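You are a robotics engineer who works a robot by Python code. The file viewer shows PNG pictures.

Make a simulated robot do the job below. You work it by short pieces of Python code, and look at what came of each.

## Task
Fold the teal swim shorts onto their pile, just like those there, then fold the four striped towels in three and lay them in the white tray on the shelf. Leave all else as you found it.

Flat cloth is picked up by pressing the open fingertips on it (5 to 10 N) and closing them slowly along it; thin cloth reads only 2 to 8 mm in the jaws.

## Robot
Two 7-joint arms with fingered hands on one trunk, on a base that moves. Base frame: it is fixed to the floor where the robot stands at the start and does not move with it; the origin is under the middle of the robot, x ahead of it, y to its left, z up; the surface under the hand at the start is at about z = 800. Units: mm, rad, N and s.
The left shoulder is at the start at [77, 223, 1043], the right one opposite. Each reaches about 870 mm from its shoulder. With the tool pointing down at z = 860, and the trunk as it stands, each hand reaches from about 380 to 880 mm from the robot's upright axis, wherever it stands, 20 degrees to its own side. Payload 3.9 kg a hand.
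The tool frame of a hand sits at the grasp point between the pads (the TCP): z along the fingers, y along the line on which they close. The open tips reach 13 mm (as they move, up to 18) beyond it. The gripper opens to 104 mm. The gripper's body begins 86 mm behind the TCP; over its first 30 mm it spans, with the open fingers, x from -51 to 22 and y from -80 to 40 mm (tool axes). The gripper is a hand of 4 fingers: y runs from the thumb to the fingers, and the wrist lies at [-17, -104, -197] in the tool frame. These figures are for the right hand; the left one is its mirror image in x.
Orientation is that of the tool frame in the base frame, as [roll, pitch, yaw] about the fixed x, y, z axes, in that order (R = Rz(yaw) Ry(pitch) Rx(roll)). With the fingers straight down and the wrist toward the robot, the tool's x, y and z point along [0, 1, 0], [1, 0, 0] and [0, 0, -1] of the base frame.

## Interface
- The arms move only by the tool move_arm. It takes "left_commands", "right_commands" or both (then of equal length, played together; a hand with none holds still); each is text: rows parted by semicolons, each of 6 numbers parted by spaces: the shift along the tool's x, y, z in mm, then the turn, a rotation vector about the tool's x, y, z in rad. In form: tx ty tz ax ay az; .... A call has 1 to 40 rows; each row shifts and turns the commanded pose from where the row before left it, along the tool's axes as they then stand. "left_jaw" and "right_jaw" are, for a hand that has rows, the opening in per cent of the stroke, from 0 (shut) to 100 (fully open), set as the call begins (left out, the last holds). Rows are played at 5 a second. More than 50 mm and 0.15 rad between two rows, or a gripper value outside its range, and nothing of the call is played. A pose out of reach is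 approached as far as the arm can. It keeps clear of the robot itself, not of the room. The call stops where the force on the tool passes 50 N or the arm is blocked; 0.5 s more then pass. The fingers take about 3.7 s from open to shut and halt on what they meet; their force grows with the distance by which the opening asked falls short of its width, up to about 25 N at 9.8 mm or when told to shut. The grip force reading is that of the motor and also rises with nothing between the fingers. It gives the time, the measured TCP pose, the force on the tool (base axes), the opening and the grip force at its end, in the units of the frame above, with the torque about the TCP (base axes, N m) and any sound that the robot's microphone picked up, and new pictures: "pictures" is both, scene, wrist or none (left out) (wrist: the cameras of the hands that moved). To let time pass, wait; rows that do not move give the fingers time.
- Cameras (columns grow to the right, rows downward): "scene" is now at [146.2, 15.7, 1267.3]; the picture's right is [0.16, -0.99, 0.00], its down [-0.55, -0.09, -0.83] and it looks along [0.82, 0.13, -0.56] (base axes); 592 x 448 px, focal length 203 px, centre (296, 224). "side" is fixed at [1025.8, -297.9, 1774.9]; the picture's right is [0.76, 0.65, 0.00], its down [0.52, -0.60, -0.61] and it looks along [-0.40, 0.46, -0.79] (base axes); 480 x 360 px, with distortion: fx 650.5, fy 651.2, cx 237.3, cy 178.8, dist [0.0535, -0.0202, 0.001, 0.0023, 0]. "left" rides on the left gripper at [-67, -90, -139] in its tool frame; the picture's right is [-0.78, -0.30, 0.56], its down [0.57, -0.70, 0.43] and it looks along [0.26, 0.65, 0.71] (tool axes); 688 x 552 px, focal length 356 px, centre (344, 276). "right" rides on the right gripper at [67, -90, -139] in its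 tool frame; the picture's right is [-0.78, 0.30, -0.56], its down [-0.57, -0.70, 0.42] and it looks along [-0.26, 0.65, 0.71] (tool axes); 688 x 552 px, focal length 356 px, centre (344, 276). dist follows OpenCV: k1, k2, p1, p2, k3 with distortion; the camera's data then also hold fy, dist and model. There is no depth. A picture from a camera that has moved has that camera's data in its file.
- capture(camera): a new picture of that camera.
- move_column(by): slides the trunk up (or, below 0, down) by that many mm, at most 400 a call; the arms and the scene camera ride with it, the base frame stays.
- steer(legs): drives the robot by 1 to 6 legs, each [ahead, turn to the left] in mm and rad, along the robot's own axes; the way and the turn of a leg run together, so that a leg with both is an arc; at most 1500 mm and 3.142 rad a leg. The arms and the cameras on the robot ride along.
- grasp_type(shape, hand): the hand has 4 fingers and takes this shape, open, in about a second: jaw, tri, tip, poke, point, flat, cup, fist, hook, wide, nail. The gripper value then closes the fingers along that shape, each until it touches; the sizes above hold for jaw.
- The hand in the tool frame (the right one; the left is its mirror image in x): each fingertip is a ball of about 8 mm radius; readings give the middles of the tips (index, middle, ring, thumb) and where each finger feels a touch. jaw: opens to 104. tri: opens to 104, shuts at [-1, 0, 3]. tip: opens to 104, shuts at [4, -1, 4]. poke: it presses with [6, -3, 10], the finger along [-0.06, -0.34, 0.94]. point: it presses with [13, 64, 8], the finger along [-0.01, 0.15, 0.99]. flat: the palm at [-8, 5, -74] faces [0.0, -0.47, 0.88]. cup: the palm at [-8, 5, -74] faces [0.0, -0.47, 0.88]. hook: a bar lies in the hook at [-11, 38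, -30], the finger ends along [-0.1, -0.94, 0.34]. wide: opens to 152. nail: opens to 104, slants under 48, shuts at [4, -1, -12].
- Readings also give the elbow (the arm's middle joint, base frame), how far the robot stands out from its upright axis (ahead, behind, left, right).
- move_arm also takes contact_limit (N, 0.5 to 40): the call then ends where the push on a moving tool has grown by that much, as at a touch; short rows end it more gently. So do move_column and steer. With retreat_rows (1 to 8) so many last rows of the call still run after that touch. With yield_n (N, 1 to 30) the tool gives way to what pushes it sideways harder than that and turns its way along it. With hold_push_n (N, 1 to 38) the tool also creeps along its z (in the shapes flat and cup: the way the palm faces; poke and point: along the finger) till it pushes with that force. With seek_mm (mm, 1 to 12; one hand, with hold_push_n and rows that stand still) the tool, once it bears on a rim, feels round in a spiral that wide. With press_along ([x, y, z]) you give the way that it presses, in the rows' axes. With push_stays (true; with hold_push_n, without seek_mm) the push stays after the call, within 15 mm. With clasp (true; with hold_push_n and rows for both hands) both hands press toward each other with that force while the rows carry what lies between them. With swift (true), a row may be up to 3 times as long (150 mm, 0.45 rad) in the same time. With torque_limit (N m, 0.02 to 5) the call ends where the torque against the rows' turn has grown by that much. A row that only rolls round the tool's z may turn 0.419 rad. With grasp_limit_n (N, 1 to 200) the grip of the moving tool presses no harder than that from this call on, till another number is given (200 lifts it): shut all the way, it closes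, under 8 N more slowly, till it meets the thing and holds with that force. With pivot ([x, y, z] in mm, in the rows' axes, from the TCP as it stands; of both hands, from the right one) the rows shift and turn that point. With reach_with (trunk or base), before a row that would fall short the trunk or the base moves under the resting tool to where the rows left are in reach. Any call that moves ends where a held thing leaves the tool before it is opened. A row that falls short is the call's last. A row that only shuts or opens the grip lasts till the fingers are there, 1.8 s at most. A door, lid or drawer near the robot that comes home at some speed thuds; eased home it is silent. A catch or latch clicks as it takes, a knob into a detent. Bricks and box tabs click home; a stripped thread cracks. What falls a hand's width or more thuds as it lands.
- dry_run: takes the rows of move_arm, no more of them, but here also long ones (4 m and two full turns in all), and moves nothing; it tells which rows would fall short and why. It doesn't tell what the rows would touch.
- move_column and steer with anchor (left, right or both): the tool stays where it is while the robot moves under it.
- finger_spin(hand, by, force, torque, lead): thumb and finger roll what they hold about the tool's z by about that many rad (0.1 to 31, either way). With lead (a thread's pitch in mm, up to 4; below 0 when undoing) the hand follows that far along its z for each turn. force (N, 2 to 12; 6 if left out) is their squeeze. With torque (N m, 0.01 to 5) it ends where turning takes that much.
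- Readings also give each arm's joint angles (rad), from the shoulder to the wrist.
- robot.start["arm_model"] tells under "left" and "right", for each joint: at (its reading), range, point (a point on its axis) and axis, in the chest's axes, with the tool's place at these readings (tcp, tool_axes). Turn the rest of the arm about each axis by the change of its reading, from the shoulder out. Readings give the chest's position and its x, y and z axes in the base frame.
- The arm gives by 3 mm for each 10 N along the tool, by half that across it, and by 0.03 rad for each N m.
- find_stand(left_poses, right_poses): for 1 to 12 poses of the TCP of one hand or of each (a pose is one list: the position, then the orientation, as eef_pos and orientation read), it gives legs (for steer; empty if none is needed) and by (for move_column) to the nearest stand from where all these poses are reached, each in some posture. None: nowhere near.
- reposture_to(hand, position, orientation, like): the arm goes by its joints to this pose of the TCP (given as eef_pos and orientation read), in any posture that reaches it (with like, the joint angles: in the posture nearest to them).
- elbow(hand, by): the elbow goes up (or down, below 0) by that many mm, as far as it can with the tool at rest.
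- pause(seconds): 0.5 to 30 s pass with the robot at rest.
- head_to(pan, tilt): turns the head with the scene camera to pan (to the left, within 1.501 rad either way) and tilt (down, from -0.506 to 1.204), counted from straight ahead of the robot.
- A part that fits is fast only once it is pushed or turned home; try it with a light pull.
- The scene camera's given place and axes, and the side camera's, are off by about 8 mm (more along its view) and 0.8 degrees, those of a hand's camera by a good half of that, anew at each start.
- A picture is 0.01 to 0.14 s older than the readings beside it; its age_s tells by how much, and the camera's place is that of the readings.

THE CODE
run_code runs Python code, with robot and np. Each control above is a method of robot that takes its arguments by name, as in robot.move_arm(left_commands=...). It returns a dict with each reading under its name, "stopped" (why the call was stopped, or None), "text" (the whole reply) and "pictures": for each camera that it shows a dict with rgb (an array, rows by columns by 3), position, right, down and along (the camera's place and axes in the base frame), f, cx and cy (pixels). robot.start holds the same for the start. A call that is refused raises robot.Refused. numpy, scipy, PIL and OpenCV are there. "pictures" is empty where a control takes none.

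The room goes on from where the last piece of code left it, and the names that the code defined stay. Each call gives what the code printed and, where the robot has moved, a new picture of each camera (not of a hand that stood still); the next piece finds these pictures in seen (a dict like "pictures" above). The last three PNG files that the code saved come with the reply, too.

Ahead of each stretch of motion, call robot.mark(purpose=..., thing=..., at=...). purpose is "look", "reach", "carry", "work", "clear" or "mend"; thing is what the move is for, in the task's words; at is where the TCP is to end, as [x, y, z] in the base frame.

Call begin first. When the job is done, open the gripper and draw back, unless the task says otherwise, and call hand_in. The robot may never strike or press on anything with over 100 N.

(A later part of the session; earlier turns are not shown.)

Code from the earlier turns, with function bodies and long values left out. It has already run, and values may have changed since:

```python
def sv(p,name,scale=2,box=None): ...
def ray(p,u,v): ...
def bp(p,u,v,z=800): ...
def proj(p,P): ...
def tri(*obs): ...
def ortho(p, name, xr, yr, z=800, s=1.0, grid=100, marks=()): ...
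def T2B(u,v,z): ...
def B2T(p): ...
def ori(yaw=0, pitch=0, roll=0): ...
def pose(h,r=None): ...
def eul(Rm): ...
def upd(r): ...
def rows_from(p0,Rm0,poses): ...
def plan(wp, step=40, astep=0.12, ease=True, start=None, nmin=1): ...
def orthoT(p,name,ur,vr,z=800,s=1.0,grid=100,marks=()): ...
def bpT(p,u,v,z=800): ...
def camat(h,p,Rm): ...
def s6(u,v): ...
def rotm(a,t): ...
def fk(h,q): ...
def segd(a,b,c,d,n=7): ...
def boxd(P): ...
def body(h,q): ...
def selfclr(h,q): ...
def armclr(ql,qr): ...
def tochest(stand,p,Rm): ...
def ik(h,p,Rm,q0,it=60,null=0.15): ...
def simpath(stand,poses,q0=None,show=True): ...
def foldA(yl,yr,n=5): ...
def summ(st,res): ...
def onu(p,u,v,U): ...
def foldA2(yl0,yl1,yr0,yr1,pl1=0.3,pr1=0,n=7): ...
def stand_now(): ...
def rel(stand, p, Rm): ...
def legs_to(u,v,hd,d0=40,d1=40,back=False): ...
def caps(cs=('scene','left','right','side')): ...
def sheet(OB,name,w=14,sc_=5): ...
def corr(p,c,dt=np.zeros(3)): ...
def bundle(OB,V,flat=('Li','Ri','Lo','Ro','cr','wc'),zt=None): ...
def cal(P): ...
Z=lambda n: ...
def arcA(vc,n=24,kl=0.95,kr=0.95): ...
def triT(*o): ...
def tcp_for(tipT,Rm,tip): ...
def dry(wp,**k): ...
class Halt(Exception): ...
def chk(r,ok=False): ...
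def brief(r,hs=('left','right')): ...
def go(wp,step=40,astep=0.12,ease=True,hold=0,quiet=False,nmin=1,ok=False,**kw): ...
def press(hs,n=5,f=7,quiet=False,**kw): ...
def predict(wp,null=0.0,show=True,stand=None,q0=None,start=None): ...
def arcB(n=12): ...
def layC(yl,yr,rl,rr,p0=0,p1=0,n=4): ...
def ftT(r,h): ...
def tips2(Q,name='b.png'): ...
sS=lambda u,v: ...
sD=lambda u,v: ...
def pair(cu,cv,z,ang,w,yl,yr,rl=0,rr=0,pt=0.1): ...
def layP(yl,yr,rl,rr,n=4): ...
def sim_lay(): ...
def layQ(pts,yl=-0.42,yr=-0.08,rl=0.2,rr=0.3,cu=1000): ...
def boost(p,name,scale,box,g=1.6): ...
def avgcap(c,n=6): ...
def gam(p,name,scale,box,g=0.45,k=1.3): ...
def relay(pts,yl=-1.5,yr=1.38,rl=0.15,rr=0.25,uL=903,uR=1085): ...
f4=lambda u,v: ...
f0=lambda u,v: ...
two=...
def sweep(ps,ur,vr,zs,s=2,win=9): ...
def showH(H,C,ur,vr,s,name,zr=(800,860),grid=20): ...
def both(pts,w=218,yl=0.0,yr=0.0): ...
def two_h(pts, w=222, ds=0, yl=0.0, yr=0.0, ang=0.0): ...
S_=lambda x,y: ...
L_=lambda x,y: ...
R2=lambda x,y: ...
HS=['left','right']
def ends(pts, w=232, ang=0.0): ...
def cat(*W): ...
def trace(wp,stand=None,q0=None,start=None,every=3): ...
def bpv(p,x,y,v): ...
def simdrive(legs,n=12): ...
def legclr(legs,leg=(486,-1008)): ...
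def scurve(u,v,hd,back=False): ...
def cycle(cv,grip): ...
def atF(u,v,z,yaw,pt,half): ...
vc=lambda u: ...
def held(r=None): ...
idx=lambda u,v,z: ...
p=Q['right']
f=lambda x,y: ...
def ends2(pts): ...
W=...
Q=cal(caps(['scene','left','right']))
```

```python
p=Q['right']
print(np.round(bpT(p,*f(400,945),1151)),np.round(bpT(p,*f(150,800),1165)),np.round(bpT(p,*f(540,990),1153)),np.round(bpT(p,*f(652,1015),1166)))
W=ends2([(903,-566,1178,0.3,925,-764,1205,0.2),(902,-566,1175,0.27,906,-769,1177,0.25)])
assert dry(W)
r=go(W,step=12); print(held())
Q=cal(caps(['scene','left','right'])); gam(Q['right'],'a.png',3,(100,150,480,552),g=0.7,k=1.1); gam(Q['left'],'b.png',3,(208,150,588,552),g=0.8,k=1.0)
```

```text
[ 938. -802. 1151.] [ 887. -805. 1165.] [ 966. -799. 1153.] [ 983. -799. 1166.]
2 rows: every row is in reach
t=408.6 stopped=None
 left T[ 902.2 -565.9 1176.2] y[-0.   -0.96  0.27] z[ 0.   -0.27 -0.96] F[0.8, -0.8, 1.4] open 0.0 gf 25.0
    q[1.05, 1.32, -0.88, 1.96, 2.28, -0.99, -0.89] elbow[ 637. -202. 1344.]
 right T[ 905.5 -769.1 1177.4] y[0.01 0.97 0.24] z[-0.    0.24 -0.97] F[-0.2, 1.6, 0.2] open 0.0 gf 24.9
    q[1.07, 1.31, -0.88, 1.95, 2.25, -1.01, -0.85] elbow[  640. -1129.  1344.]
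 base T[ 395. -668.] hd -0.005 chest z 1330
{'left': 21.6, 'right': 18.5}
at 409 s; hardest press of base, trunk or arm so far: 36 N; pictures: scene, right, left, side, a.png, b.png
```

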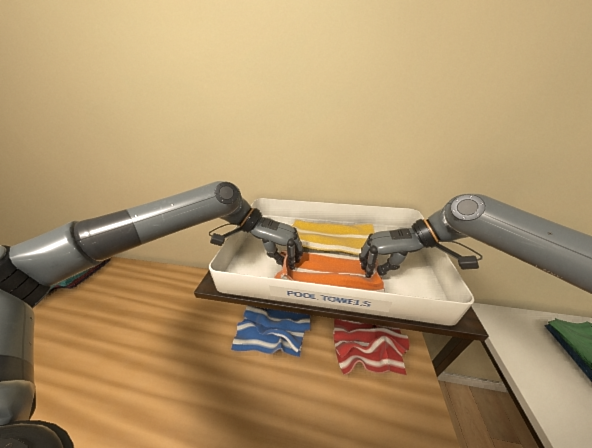

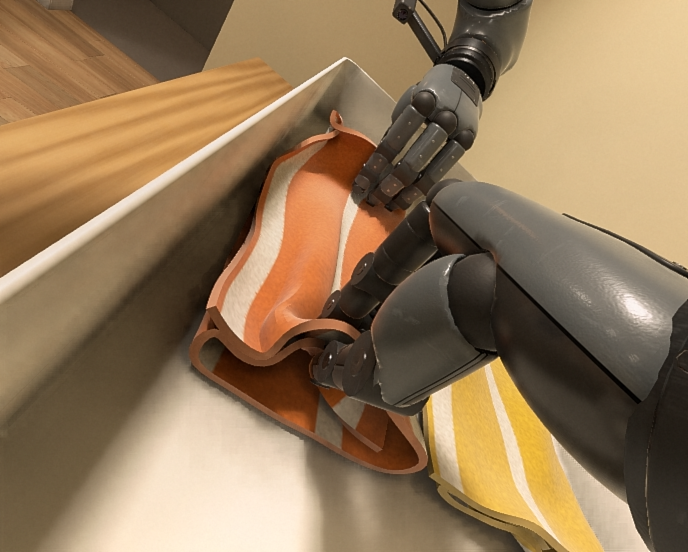

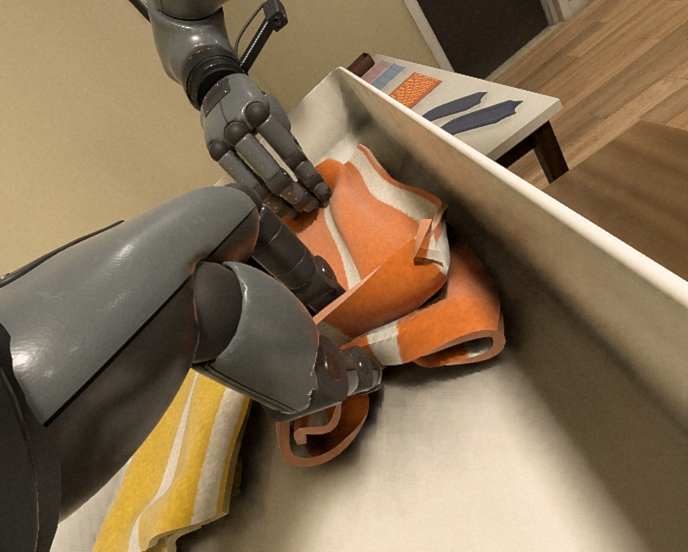

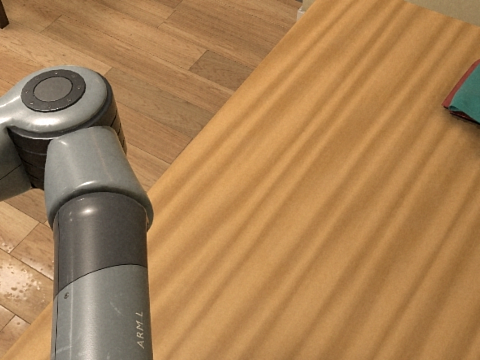

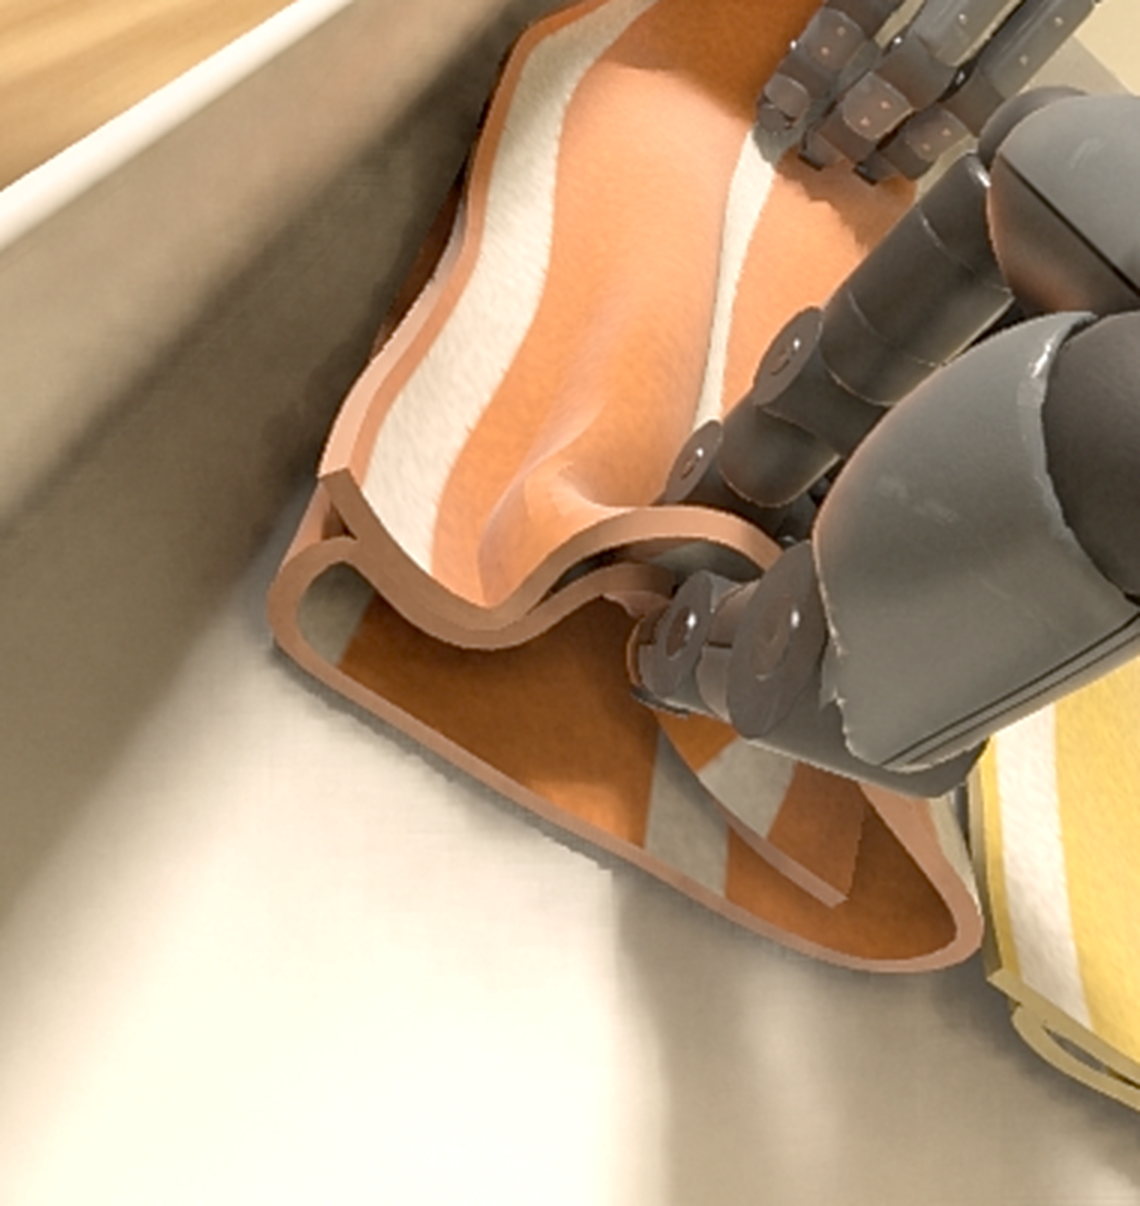

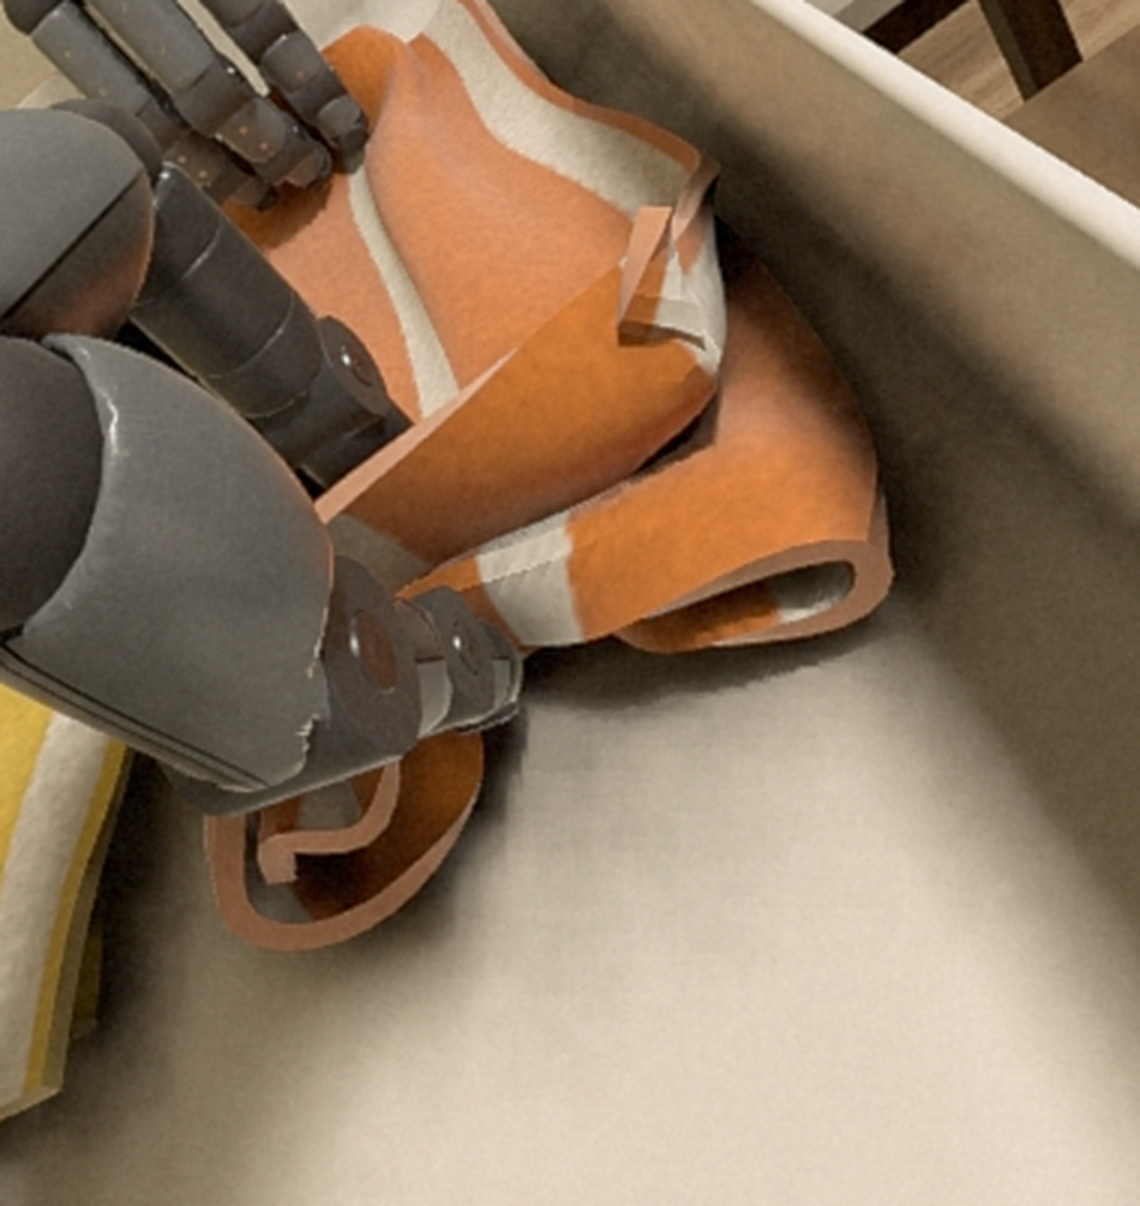

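```python
r=go(ends2([(903,-565,1176,0.27,915,-769,1175,0.25)]),quiet=True)
robot.mark(purpose='clear',thing='orange striped towel',at=T2B(905,-523,1275).round().tolist())
W=ends2([(903,-557,1178,0.27,915,-777,1177,0.25),(903,-539,1182,0.27,915,-797,1181,0.25),(903,-526,1200,0.26,913,-810,1200,0.25),(905,-523,1275,0.25,908,-813,1275,0.25)])
pl1=ends2([(903,-557,1178,0.27,915,-777,1177,0.25),(903,-539,1182,0.27,915,-797,1181,0.25)])
r=go(pl1,step=6,ease=False,left_jaw=30,right_jaw=30,ok=True)
Q=cal(caps(['left','right'])); gam(Q['right'],'a.png',3,(100,150,480,552),g=0.7,k=1.1); gam(Q['left'],'b.png',3,(208,150,588,552),g=0.8,k=1.0)
```

```text
t=410.7 stopped=None
 left T[ 903.8 -538.3 1181.4] y[ 0.   -0.96  0.27] z[-0.   -0.27 -0.96] F[0.9, -0.1, 0.1] open 32.2 gf 0.0
    q[1.02, 1.36, -0.84, 1.93, 2.33, -1.05, -0.94] elbow[ 625. -196. 1348.]
 right T[ 914.8 -797.4 1181.2] y[0.   0.97 0.26] z[ 0.    0.26 -0.97] F[-0.2, 0.5, 0.2] open 32.2 gf 0.1
    q[1.03, 1.33, -0.84, 1.89, 2.3, -1.07, -0.93] elbow[  632. -1134.  1344.]
 base T[ 395. -668.] hd -0.005 chest z 1330
at 411 s; hardest press of base, trunk or arm so far: 36 N; pictures: scene, right, left, side, a.png, b.png
```

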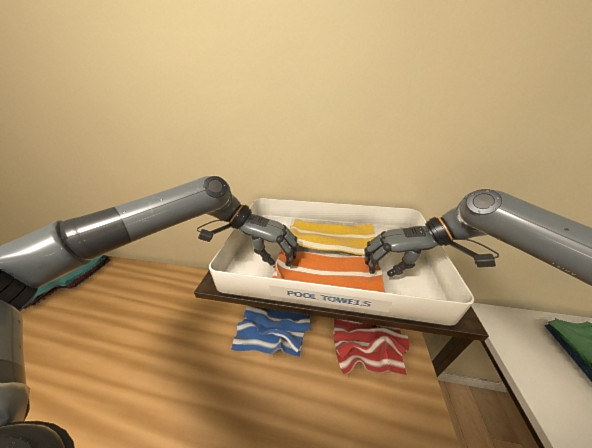

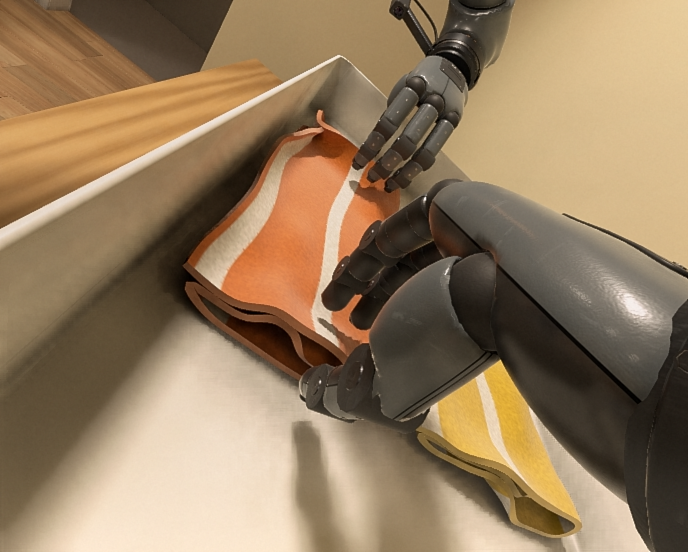

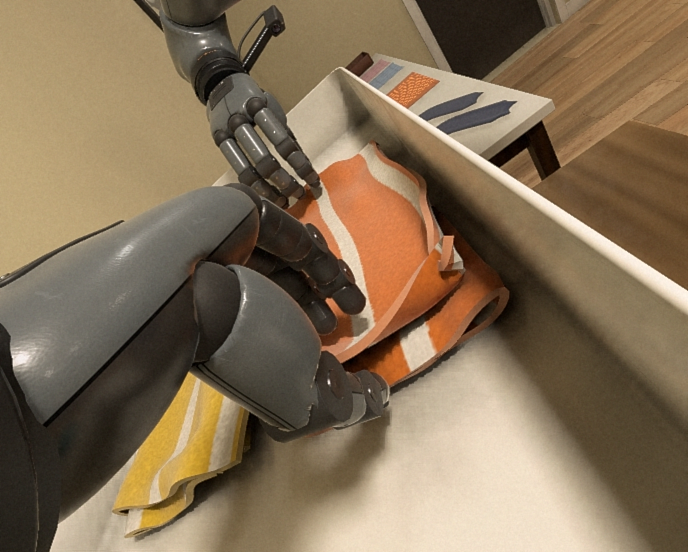

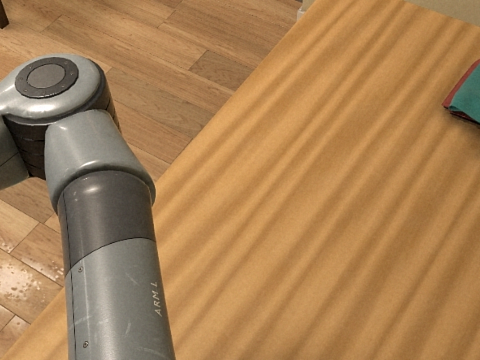

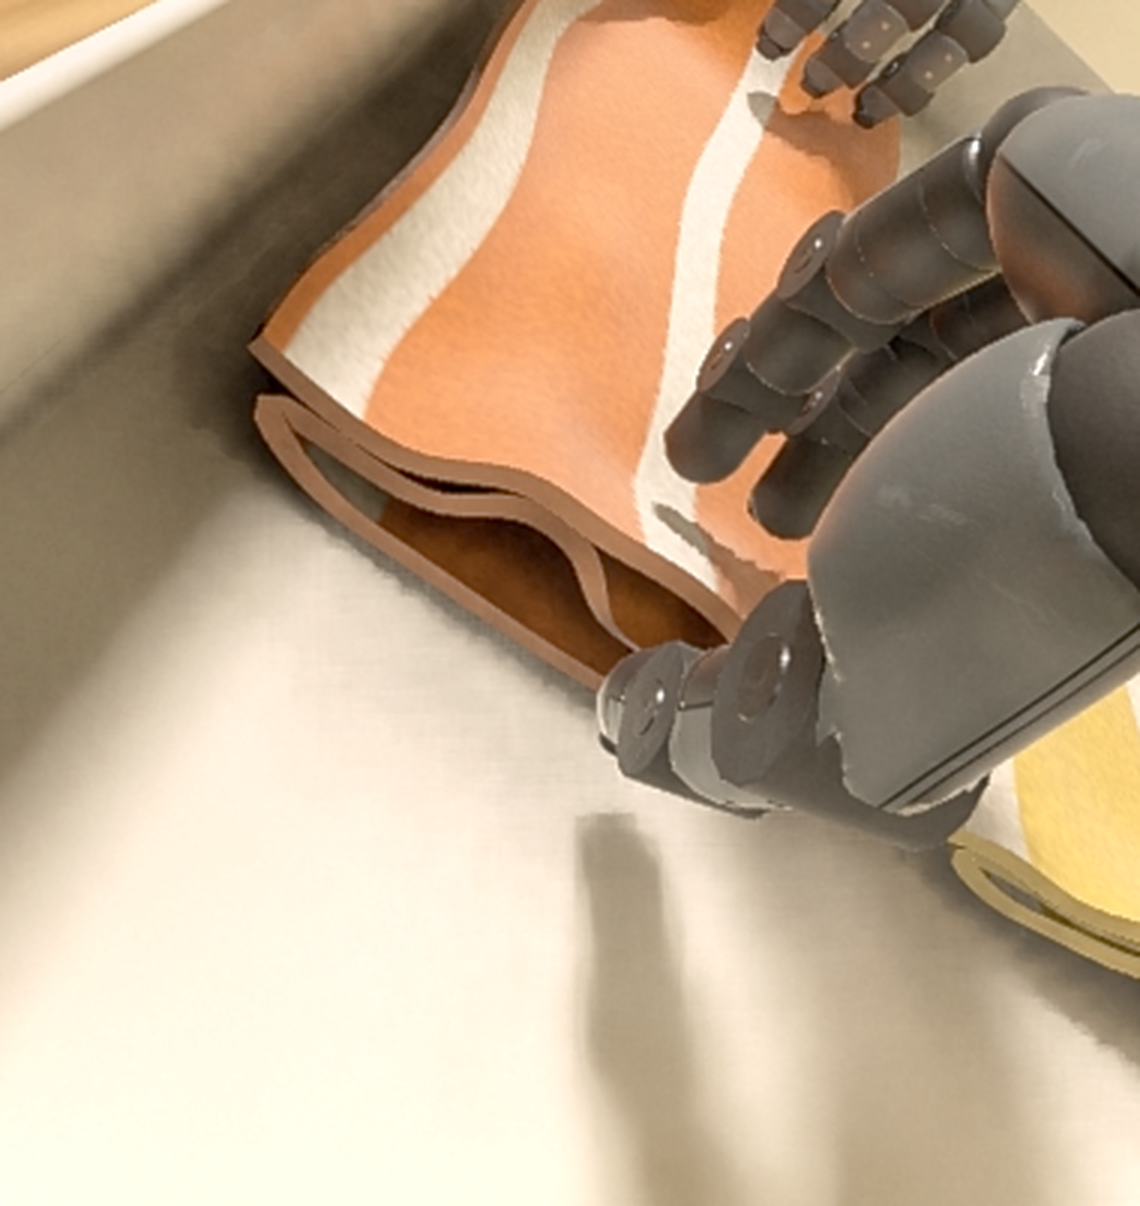

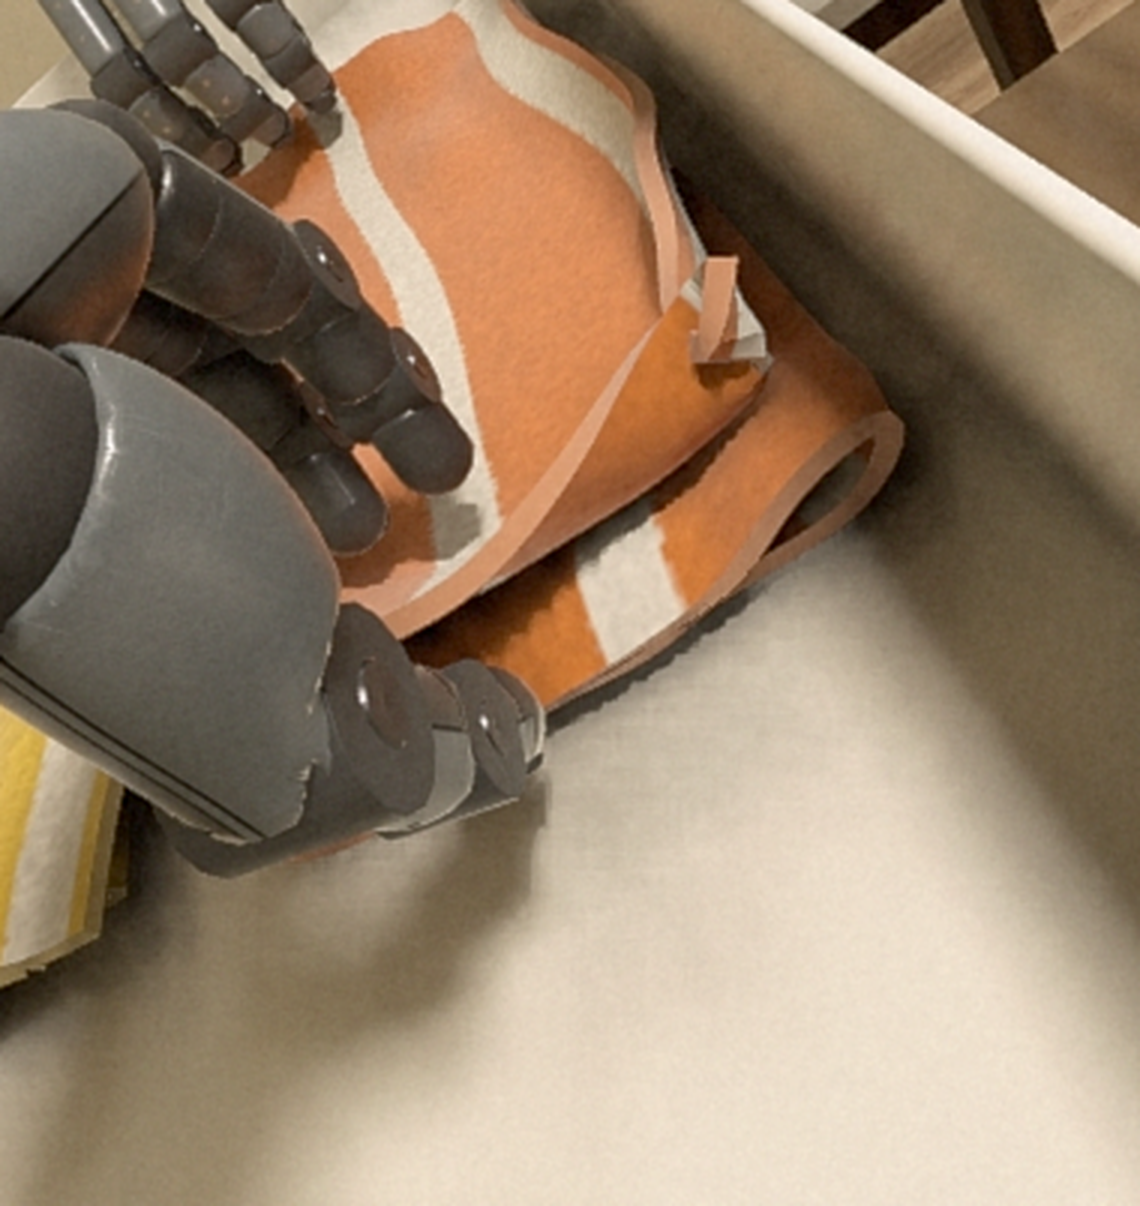

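```python
W=ends2([(903,-528,1205,0.26,913,-808,1205,0.25),(900,-523,1280,0.22,903,-813,1280,0.22)])
r=go(W,step=30)
Q=cal(caps(['scene','left','right'])); two(Q,(790,1180),(-880,-460),1163,'a.png',s=1.8,grid=50)
S_=cal({'scene':avgcap('scene')})['scene'] if False else Q['scene']
gam(S_,'b.png',7,(215,295,425,385),g=0.8,k=1.0)
```

```text
t=412.7 stopped=None
 left T[ 900.1 -523.1 1280.2] y[-0.   -0.98  0.22] z[-0.   -0.22 -0.98] F[0.7, 0.1, -0.1] open 32.2 gf 0.2
    q[1.18, 1.42, -0.76, 1.88, 2.4, -1.23, -0.81] elbow[ 623. -197. 1382.]
 right T[ 902.7 -812.6 1279.9] y[-0.    0.98  0.21] z[-0.    0.21 -0.98] F[-0.1, 0.2, 0.2] open 32.2 gf 0.0
    q[1.19, 1.4, -0.76, 1.87, 2.39, -1.24, -0.81] elbow[  625. -1135.  1381.]
 base T[ 395. -668.] hd -0.005 chest z 1329
at 413 s; hardest press of base, trunk or arm so far: 36 N; pictures: scene, right, left, side, a.png, b.png
```

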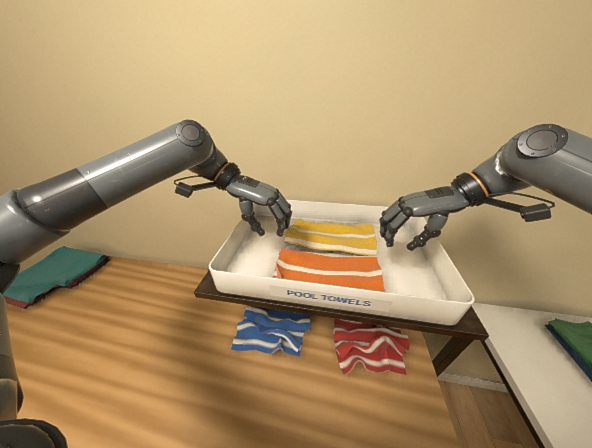

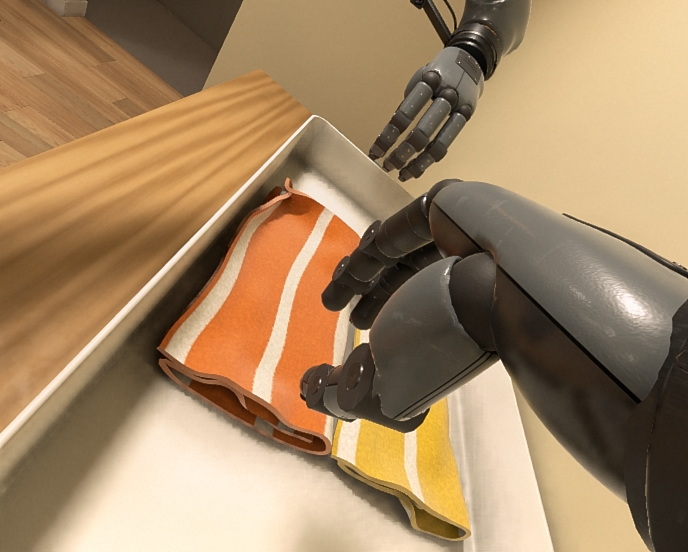

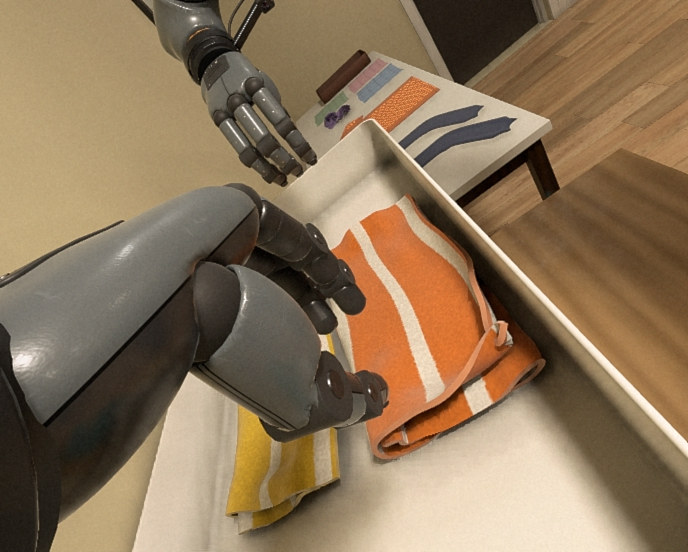

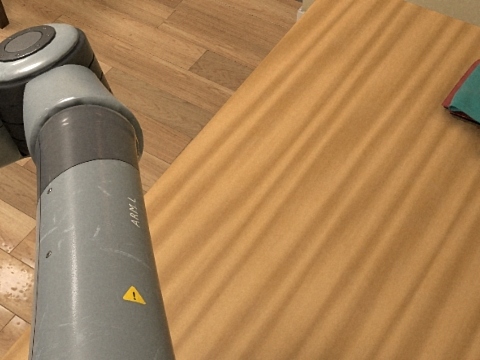

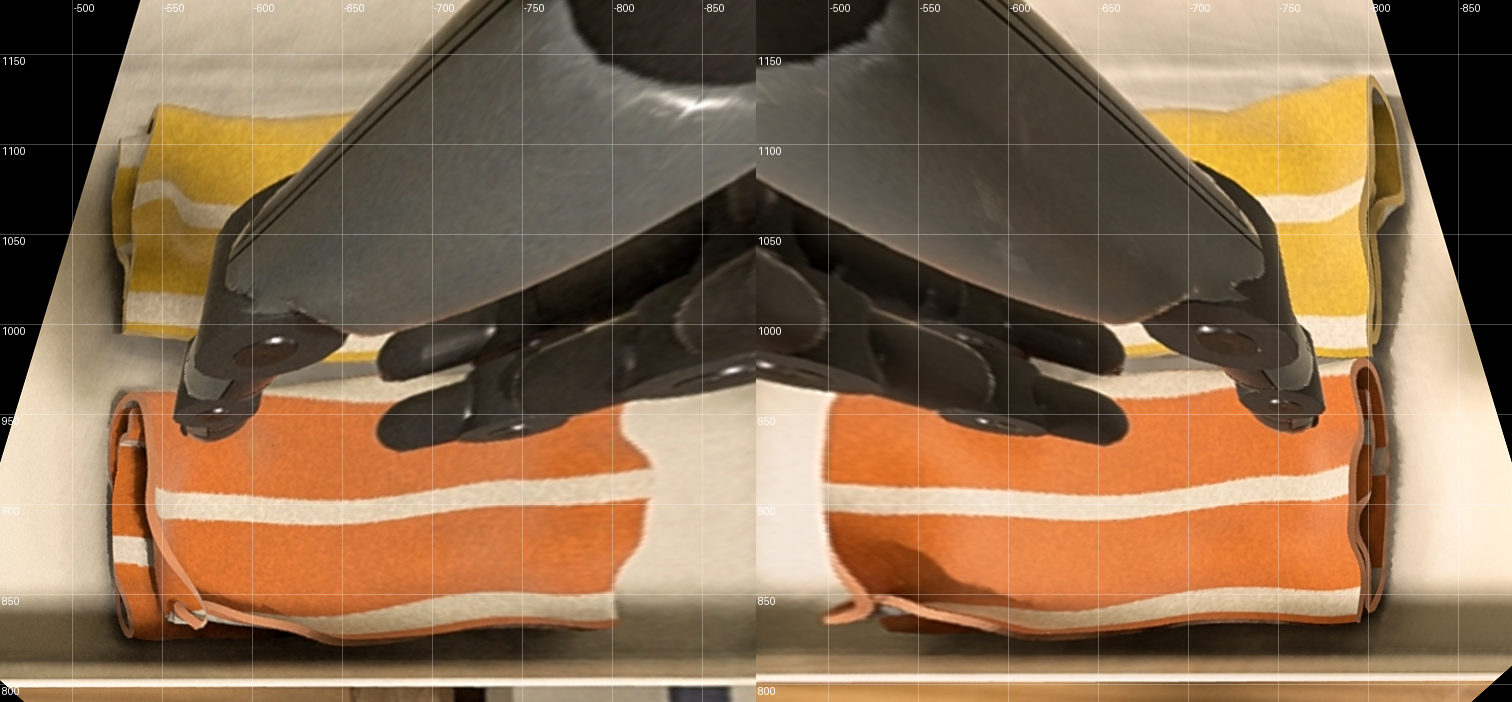

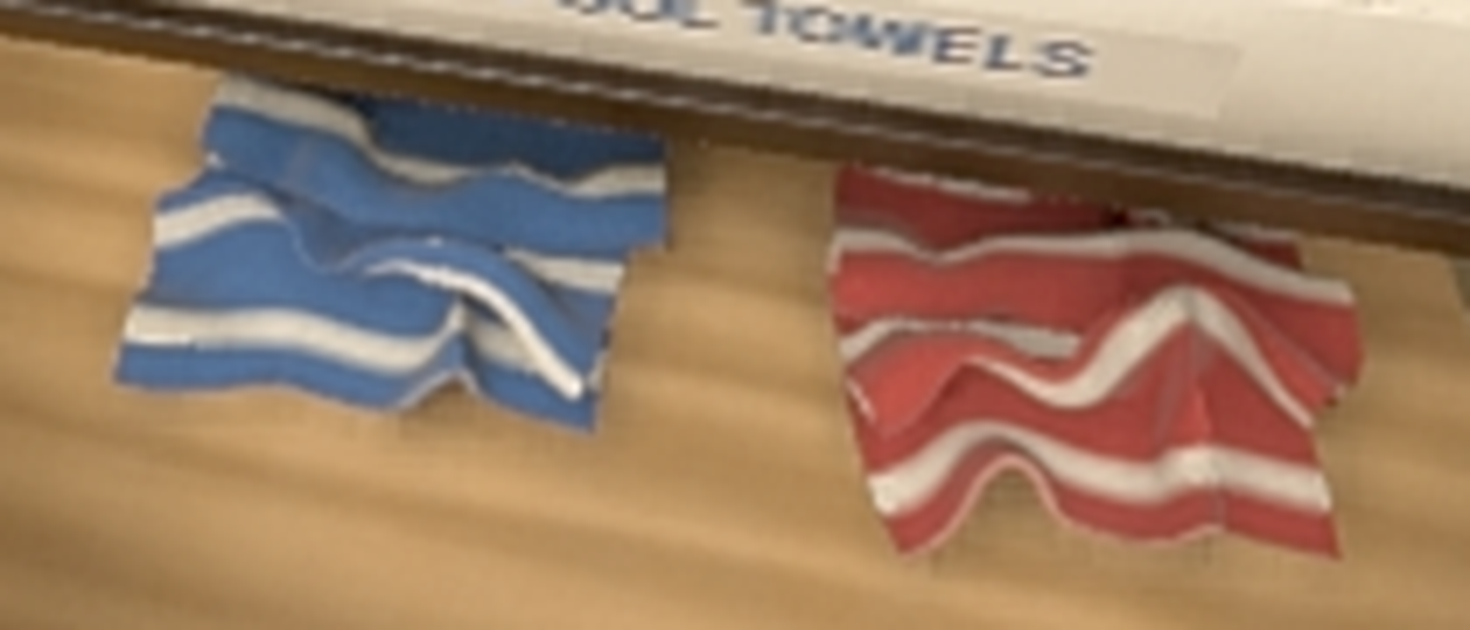

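```python
try:
    A=avgcap('scene')
except Exception as e:
    print(e); A=None
A=cal({'scene':A})['scene'] if isinstance(A,dict) and 'rgb' in A else Q['scene']
SC_tray=A
orthoT(A,'a.png',(760,1060),(-1000,-320),z=805,s=2.2,grid=50)
```

```text
at 413 s; hardest press of base, trunk or arm so far: 36 N; pictures: a.png
```

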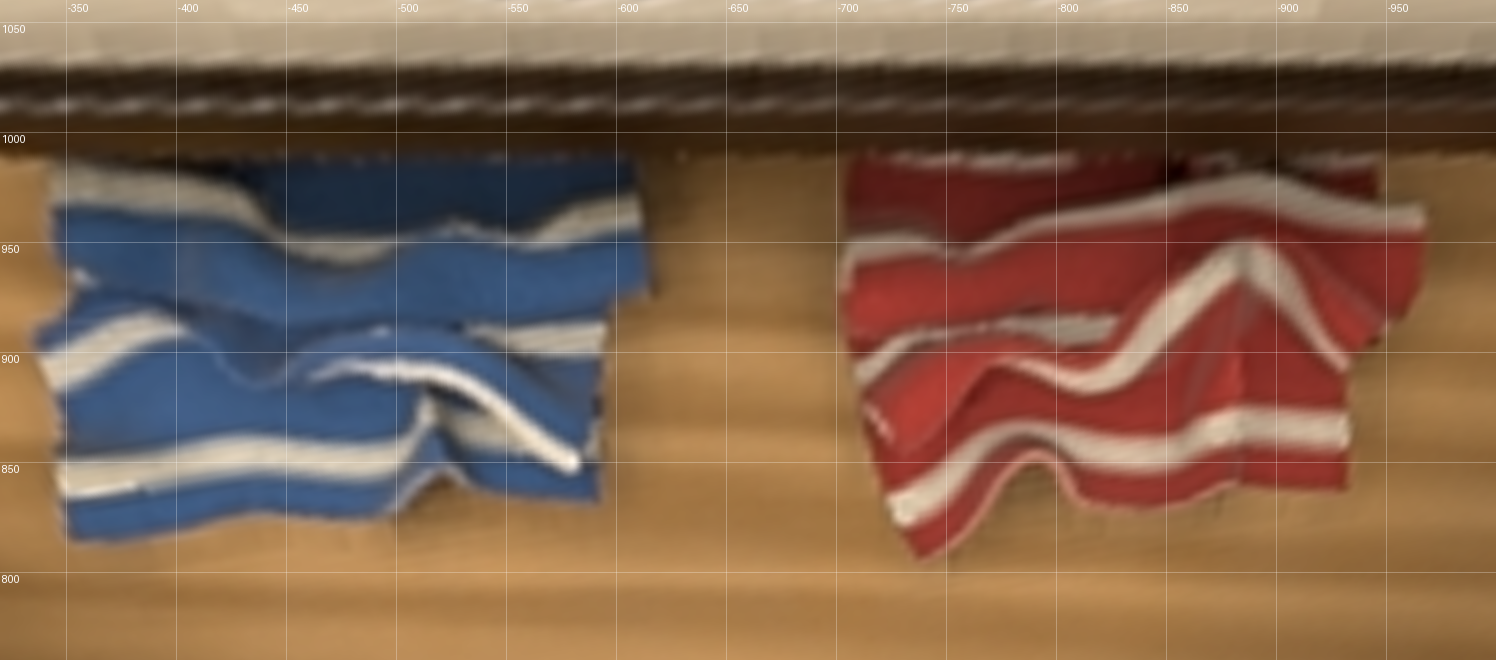

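```python
for tgt in [(140,-590),(120,-570),(100,-560)]:
    legs=scurve(tgt[0],tgt[1],0,back=True); print(tgt,legs,round(legclr(legs)))
    st=(tgt[0],tgt[1],0,1330); du=tgt[0]-395; dv=tgt[1]+668
    s0={h:ends([(901+du,-668+dv,1280,0.22,290)])[h][0] for h in HS}
    W=cat(two_h([(665,-540,1140,-0.1,0)],w=270,yl=-0.9,yr=0.9),two_h([(720,-495,980,-0.05,0)],w=225,yl=-0.35,yr=0.35),two_h([(800,-473,870,0.05,0),(836,-473,824,0.05,0)],w=190,yl=-0.1,yr=0.1))
    w_,q_=predict(W,stand=st,start=s0)
    s1={h:W[h][-1] for h in HS}
    cv=tgt[1]+40
    W2=two_h([(700,-490,860,0.0,0),(560,cv,940,-0.12,0),(516,cv,983,-.15,0),(494,cv,955,-.25,0),(494,cv,925,-.3,0),(528,cv,902,-.4,0),(561,cv,870,-.5,0),(581,cv,833,-.55,0)],w=210)
    predict(W2,stand=st,q0=q_,start=s1)
```

```text
(140, -590) [[-135.3, -0.59], [-135.3, 0.595]] 33
{'err': 0.0, 'elbz': 1170.46, 'self': 58.78, 'arms': 39.21, 'lim': 0.48, 'q4': 2.19, 'shelf': 54.59, 'wall': 304.0} {'left': ([0.79, 0.65, -1.3, 1.03, 0.49, -0.47, 1.04], [430.0, -244.0, 1173.0]), 'right': ([1.0, 0.07, -1.53, 0.59, 0.49, -0.58, 1.31], [459.0, -765.0, 1170.0])}
{'err': 36.95, 'elbz': 1159.15, 'self': 73.67, 'arms': 40.0, 'lim': 0.47, 'q4': 2.48, 'shelf': 78.11, 'wall': 323.79} {'left': ([0.53, 0.83, -1.14, 1.82, 0.75, -1.26, 1.09], [364.0, -185.0, 1159.0]), 'right': ([0.76, 0.71, -1.39, 1.75, 0.81, -1.23, 1.31], [420.0, -953.0, 1174.0])}
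(120, -570) [[-148.9, -0.681], [-148.9, 0.686]] 31
{'err': 0.1, 'elbz': 1174.25, 'self': 44.41, 'arms': 39.21, 'lim': 0.36, 'q4': 2.12, 'shelf': 54.31, 'wall': 304.0} {'left': ([0.86, 0.55, -1.35, 0.89, 0.57, -0.45, 1.01], [427.0, -254.0, 1175.0]), 'right': ([1.03, -0.04, -1.56, 0.33, 0.69, -0.46, 1.13], [433.0, -711.0, 1174.0])}
{'err': 7.23, 'elbz': 1142.41, 'self': 66.53, 'arms': 40.0, 'lim': 0.43, 'q4': 2.48, 'shelf': 77.96, 'wall': 323.36} {'left': ([0.65, 0.84, -1.24, 1.76, 0.84, -1.2, 1.11], [369.0, -169.0, 1178.0]), 'right': ([0.65, 0.62, -1.21, 1.66, 0.75, -1.31, 1.17], [383.0, -918.0, 1144.0])}
(100, -560) [[-160.4, -0.698], [-160.4, 0.703]] 34
{'err': 10.98, 'elbz': 1177.87, 'self': 49.75, 'arms': 39.21, 'lim': 0.03, 'q4': 2.04, 'shelf': 54.02, 'wall': 304.0} {'left': ([0.92, 0.44, -1.4, 0.71, 0.71, -0.4, 0.92], [421.0, -279.0, 1178.0]), 'right': ([1.2, -0.07, -2.54, 0.35, 1.55, -0.28, 1.32], [426.0, -698.0, 1195.0])}
{'err': 0.11, 'elbz': 1176.14, 'self': 67.53, 'arms': 39.95, 'lim': 0.03, 'q4': 2.44, 'shelf': 77.9, 'wall': 323.21} {'left': ([0.72, 0.82, -1.28, 1.69, 0.89, -1.16, 1.09], [364.0, -167.0, 1186.0]), 'right': ([1.73, 0.31, -2.52, 1.63, 1.57, -0.32, 1.63], [480.0, -755.0, 1369.0])}
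at 413 s; hardest press of base, trunk or arm so far: 36 N; pictures: none, as the robot has not moved
```

```python
robot.mark(purpose='reach',thing='blue striped towel',at=T2B(830,-380,815).round().tolist())
legs=scurve(145,-575,0,back=True); print(legs,legclr(legs))
r=chk(robot.steer(legs=legs)); brief(r)
A=avgcap('scene'); SC_b=A
orthoT(A,'a.png',(760,1120),(-680,-280),z=805,s=3,grid=50)
```

```text
[[-136.3, -0.708], [-136.3, 0.713]] 28.068748932927782
t=417.3 stopped=None
 left T[ 650.1 -428.6 1281.1] y[ 0.   -0.98  0.22] z[-0.   -0.22 -0.98] F[0.6, 0.1, 0.0] open 32.2 gf 0.0
    q[1.18, 1.42, -0.76, 1.88, 2.4, -1.23, -0.81] elbow[ 373. -104. 1382.]
 right T[ 653.6 -718.5 1280.4] y[-0.01  0.98  0.21] z[-0.    0.21 -0.98] F[-0.1, 0.3, 0.2] open 32.1 gf 0.1
    q[1.18, 1.4, -0.76, 1.87, 2.39, -1.24, -0.81] elbow[  378. -1042.  1381.]
 base T[ 142. -572.] hd -0.003 chest z 1329
at 417 s; hardest press of base, trunk or arm so far: 36 N; pictures: scene, right, left, side, a.png
```

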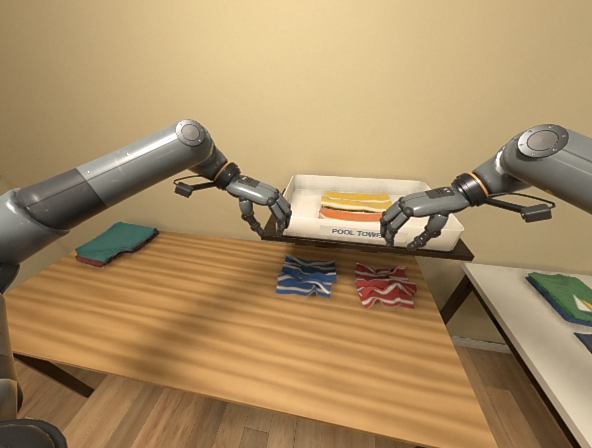

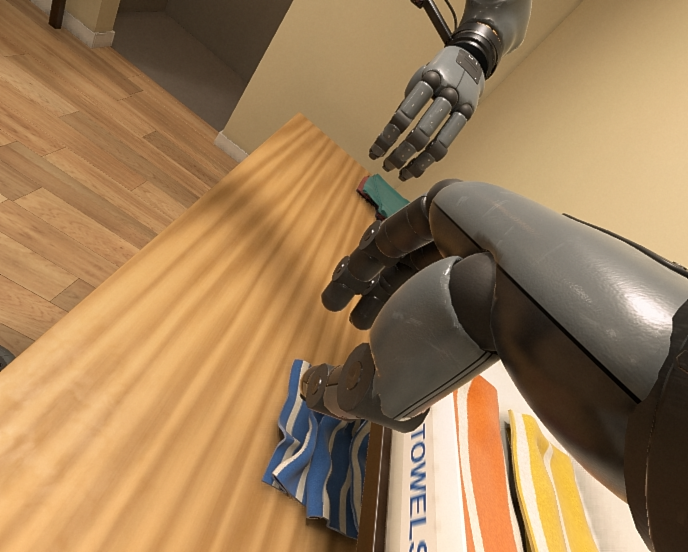

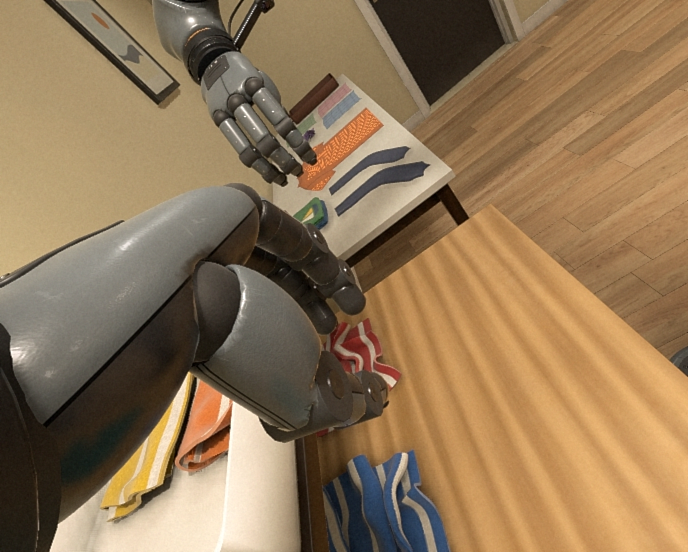

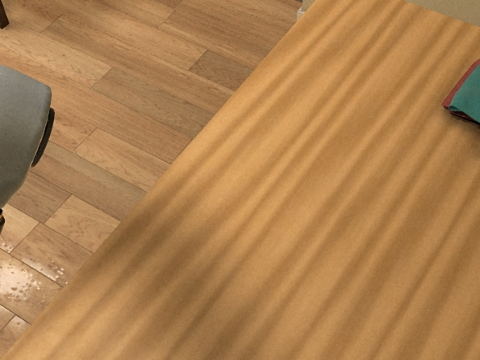

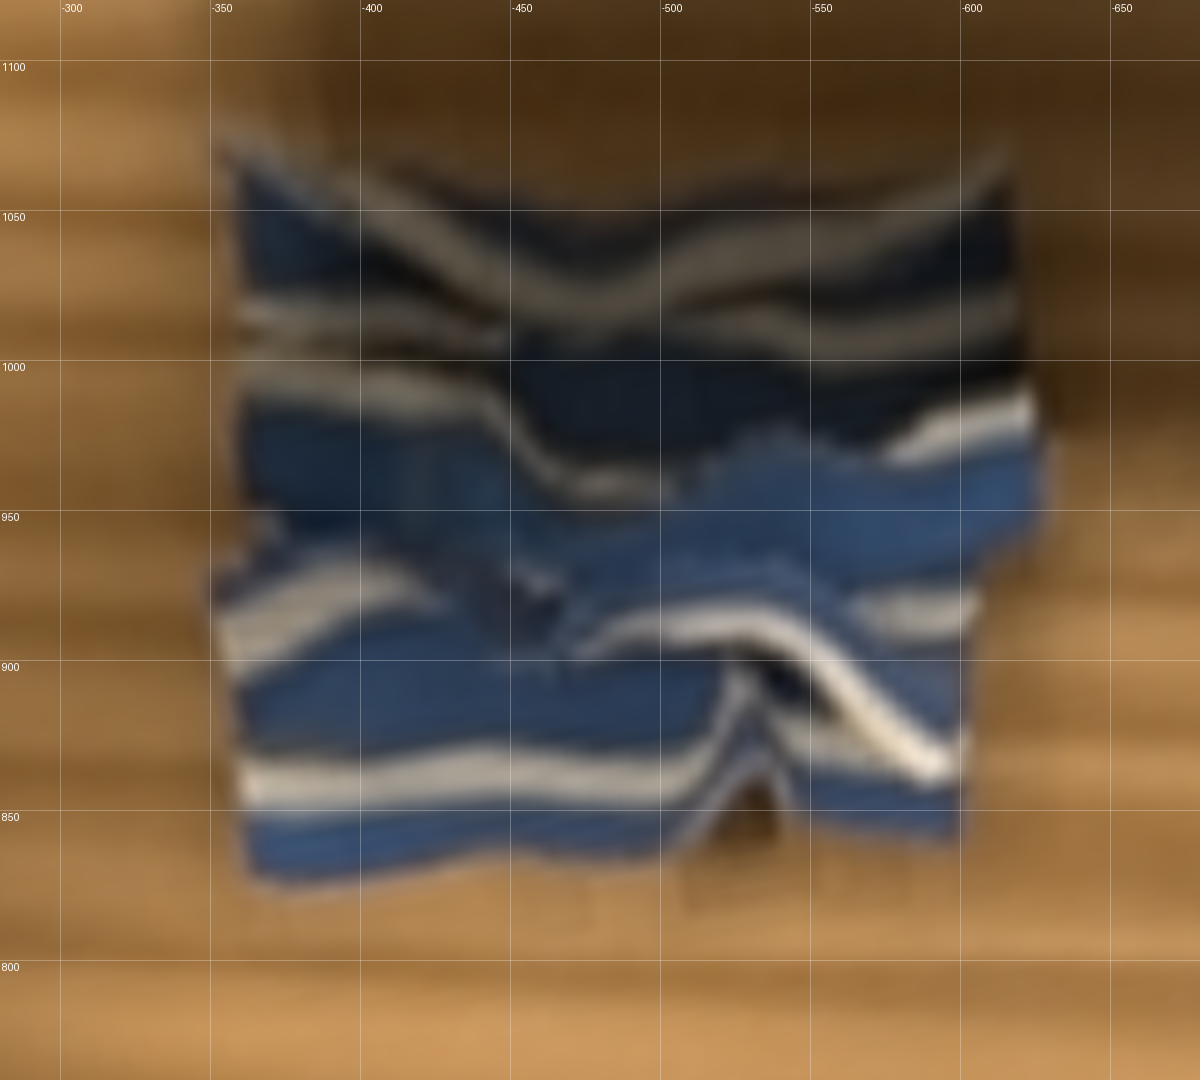

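```python
W=cat(two_h([(665,-545,1140,-0.1,0)],w=270,yl=-0.9,yr=0.9),two_h([(720,-500,980,-0.05,0)],w=228,yl=-0.35,yr=0.35),two_h([(790,-480,862,0.05,0)],w=196,yl=-0.1,yr=0.1))
predict(W); assert dry(W)
r=go(W,step=45,left_jaw=35,right_jaw=30)
Q=cal(caps(['left','right'])); two(Q,(780,980),(-640,-320),804,'a.png',s=2.4,grid=20)
```

```text
{'err': 0.0, 'elbz': 1173.94, 'self': 104.92, 'arms': 46.0, 'lim': 0.5, 'q4': 2.21, 'shelf': 54.26, 'wall': 350.0} {'left': ([0.72, 0.83, -1.27, 1.43, 0.35, -0.66, 1.2], [407.0, -178.0, 1187.0]), 'right': ([0.92, 0.43, -1.44, 1.22, 0.32, -0.85, 1.41], [461.0, -852.0, 1174.0])}
16 rows: every row is in reach
t=421.4 stopped=None
 left T[ 790.3 -382.8  861.5] y[ 0.99 -0.1   0.05] z[ 0.05 -0.   -1.  ] F[0.3, 0.6, -0.1] open 36.3 gf 0.1
    q[0.71, 0.82, -1.25, 1.42, 0.36, -0.66, 1.18] elbow[ 406. -180. 1183.]
 right T[ 791.7 -577.8  861.4] y[0.99 0.1  0.05] z[ 0.05  0.   -1.  ] F[0.0, 0.2, 0.0] open 32.1 gf 0.1
    q[0.92, 0.43, -1.44, 1.22, 0.32, -0.85, 1.41] elbow[ 463. -851. 1173.]
 base T[ 142. -572.] hd -0.003 chest z 1329
at 421 s; hardest press of base, trunk or arm so far: 36 N; pictures: scene, right, left, side, a.png
```

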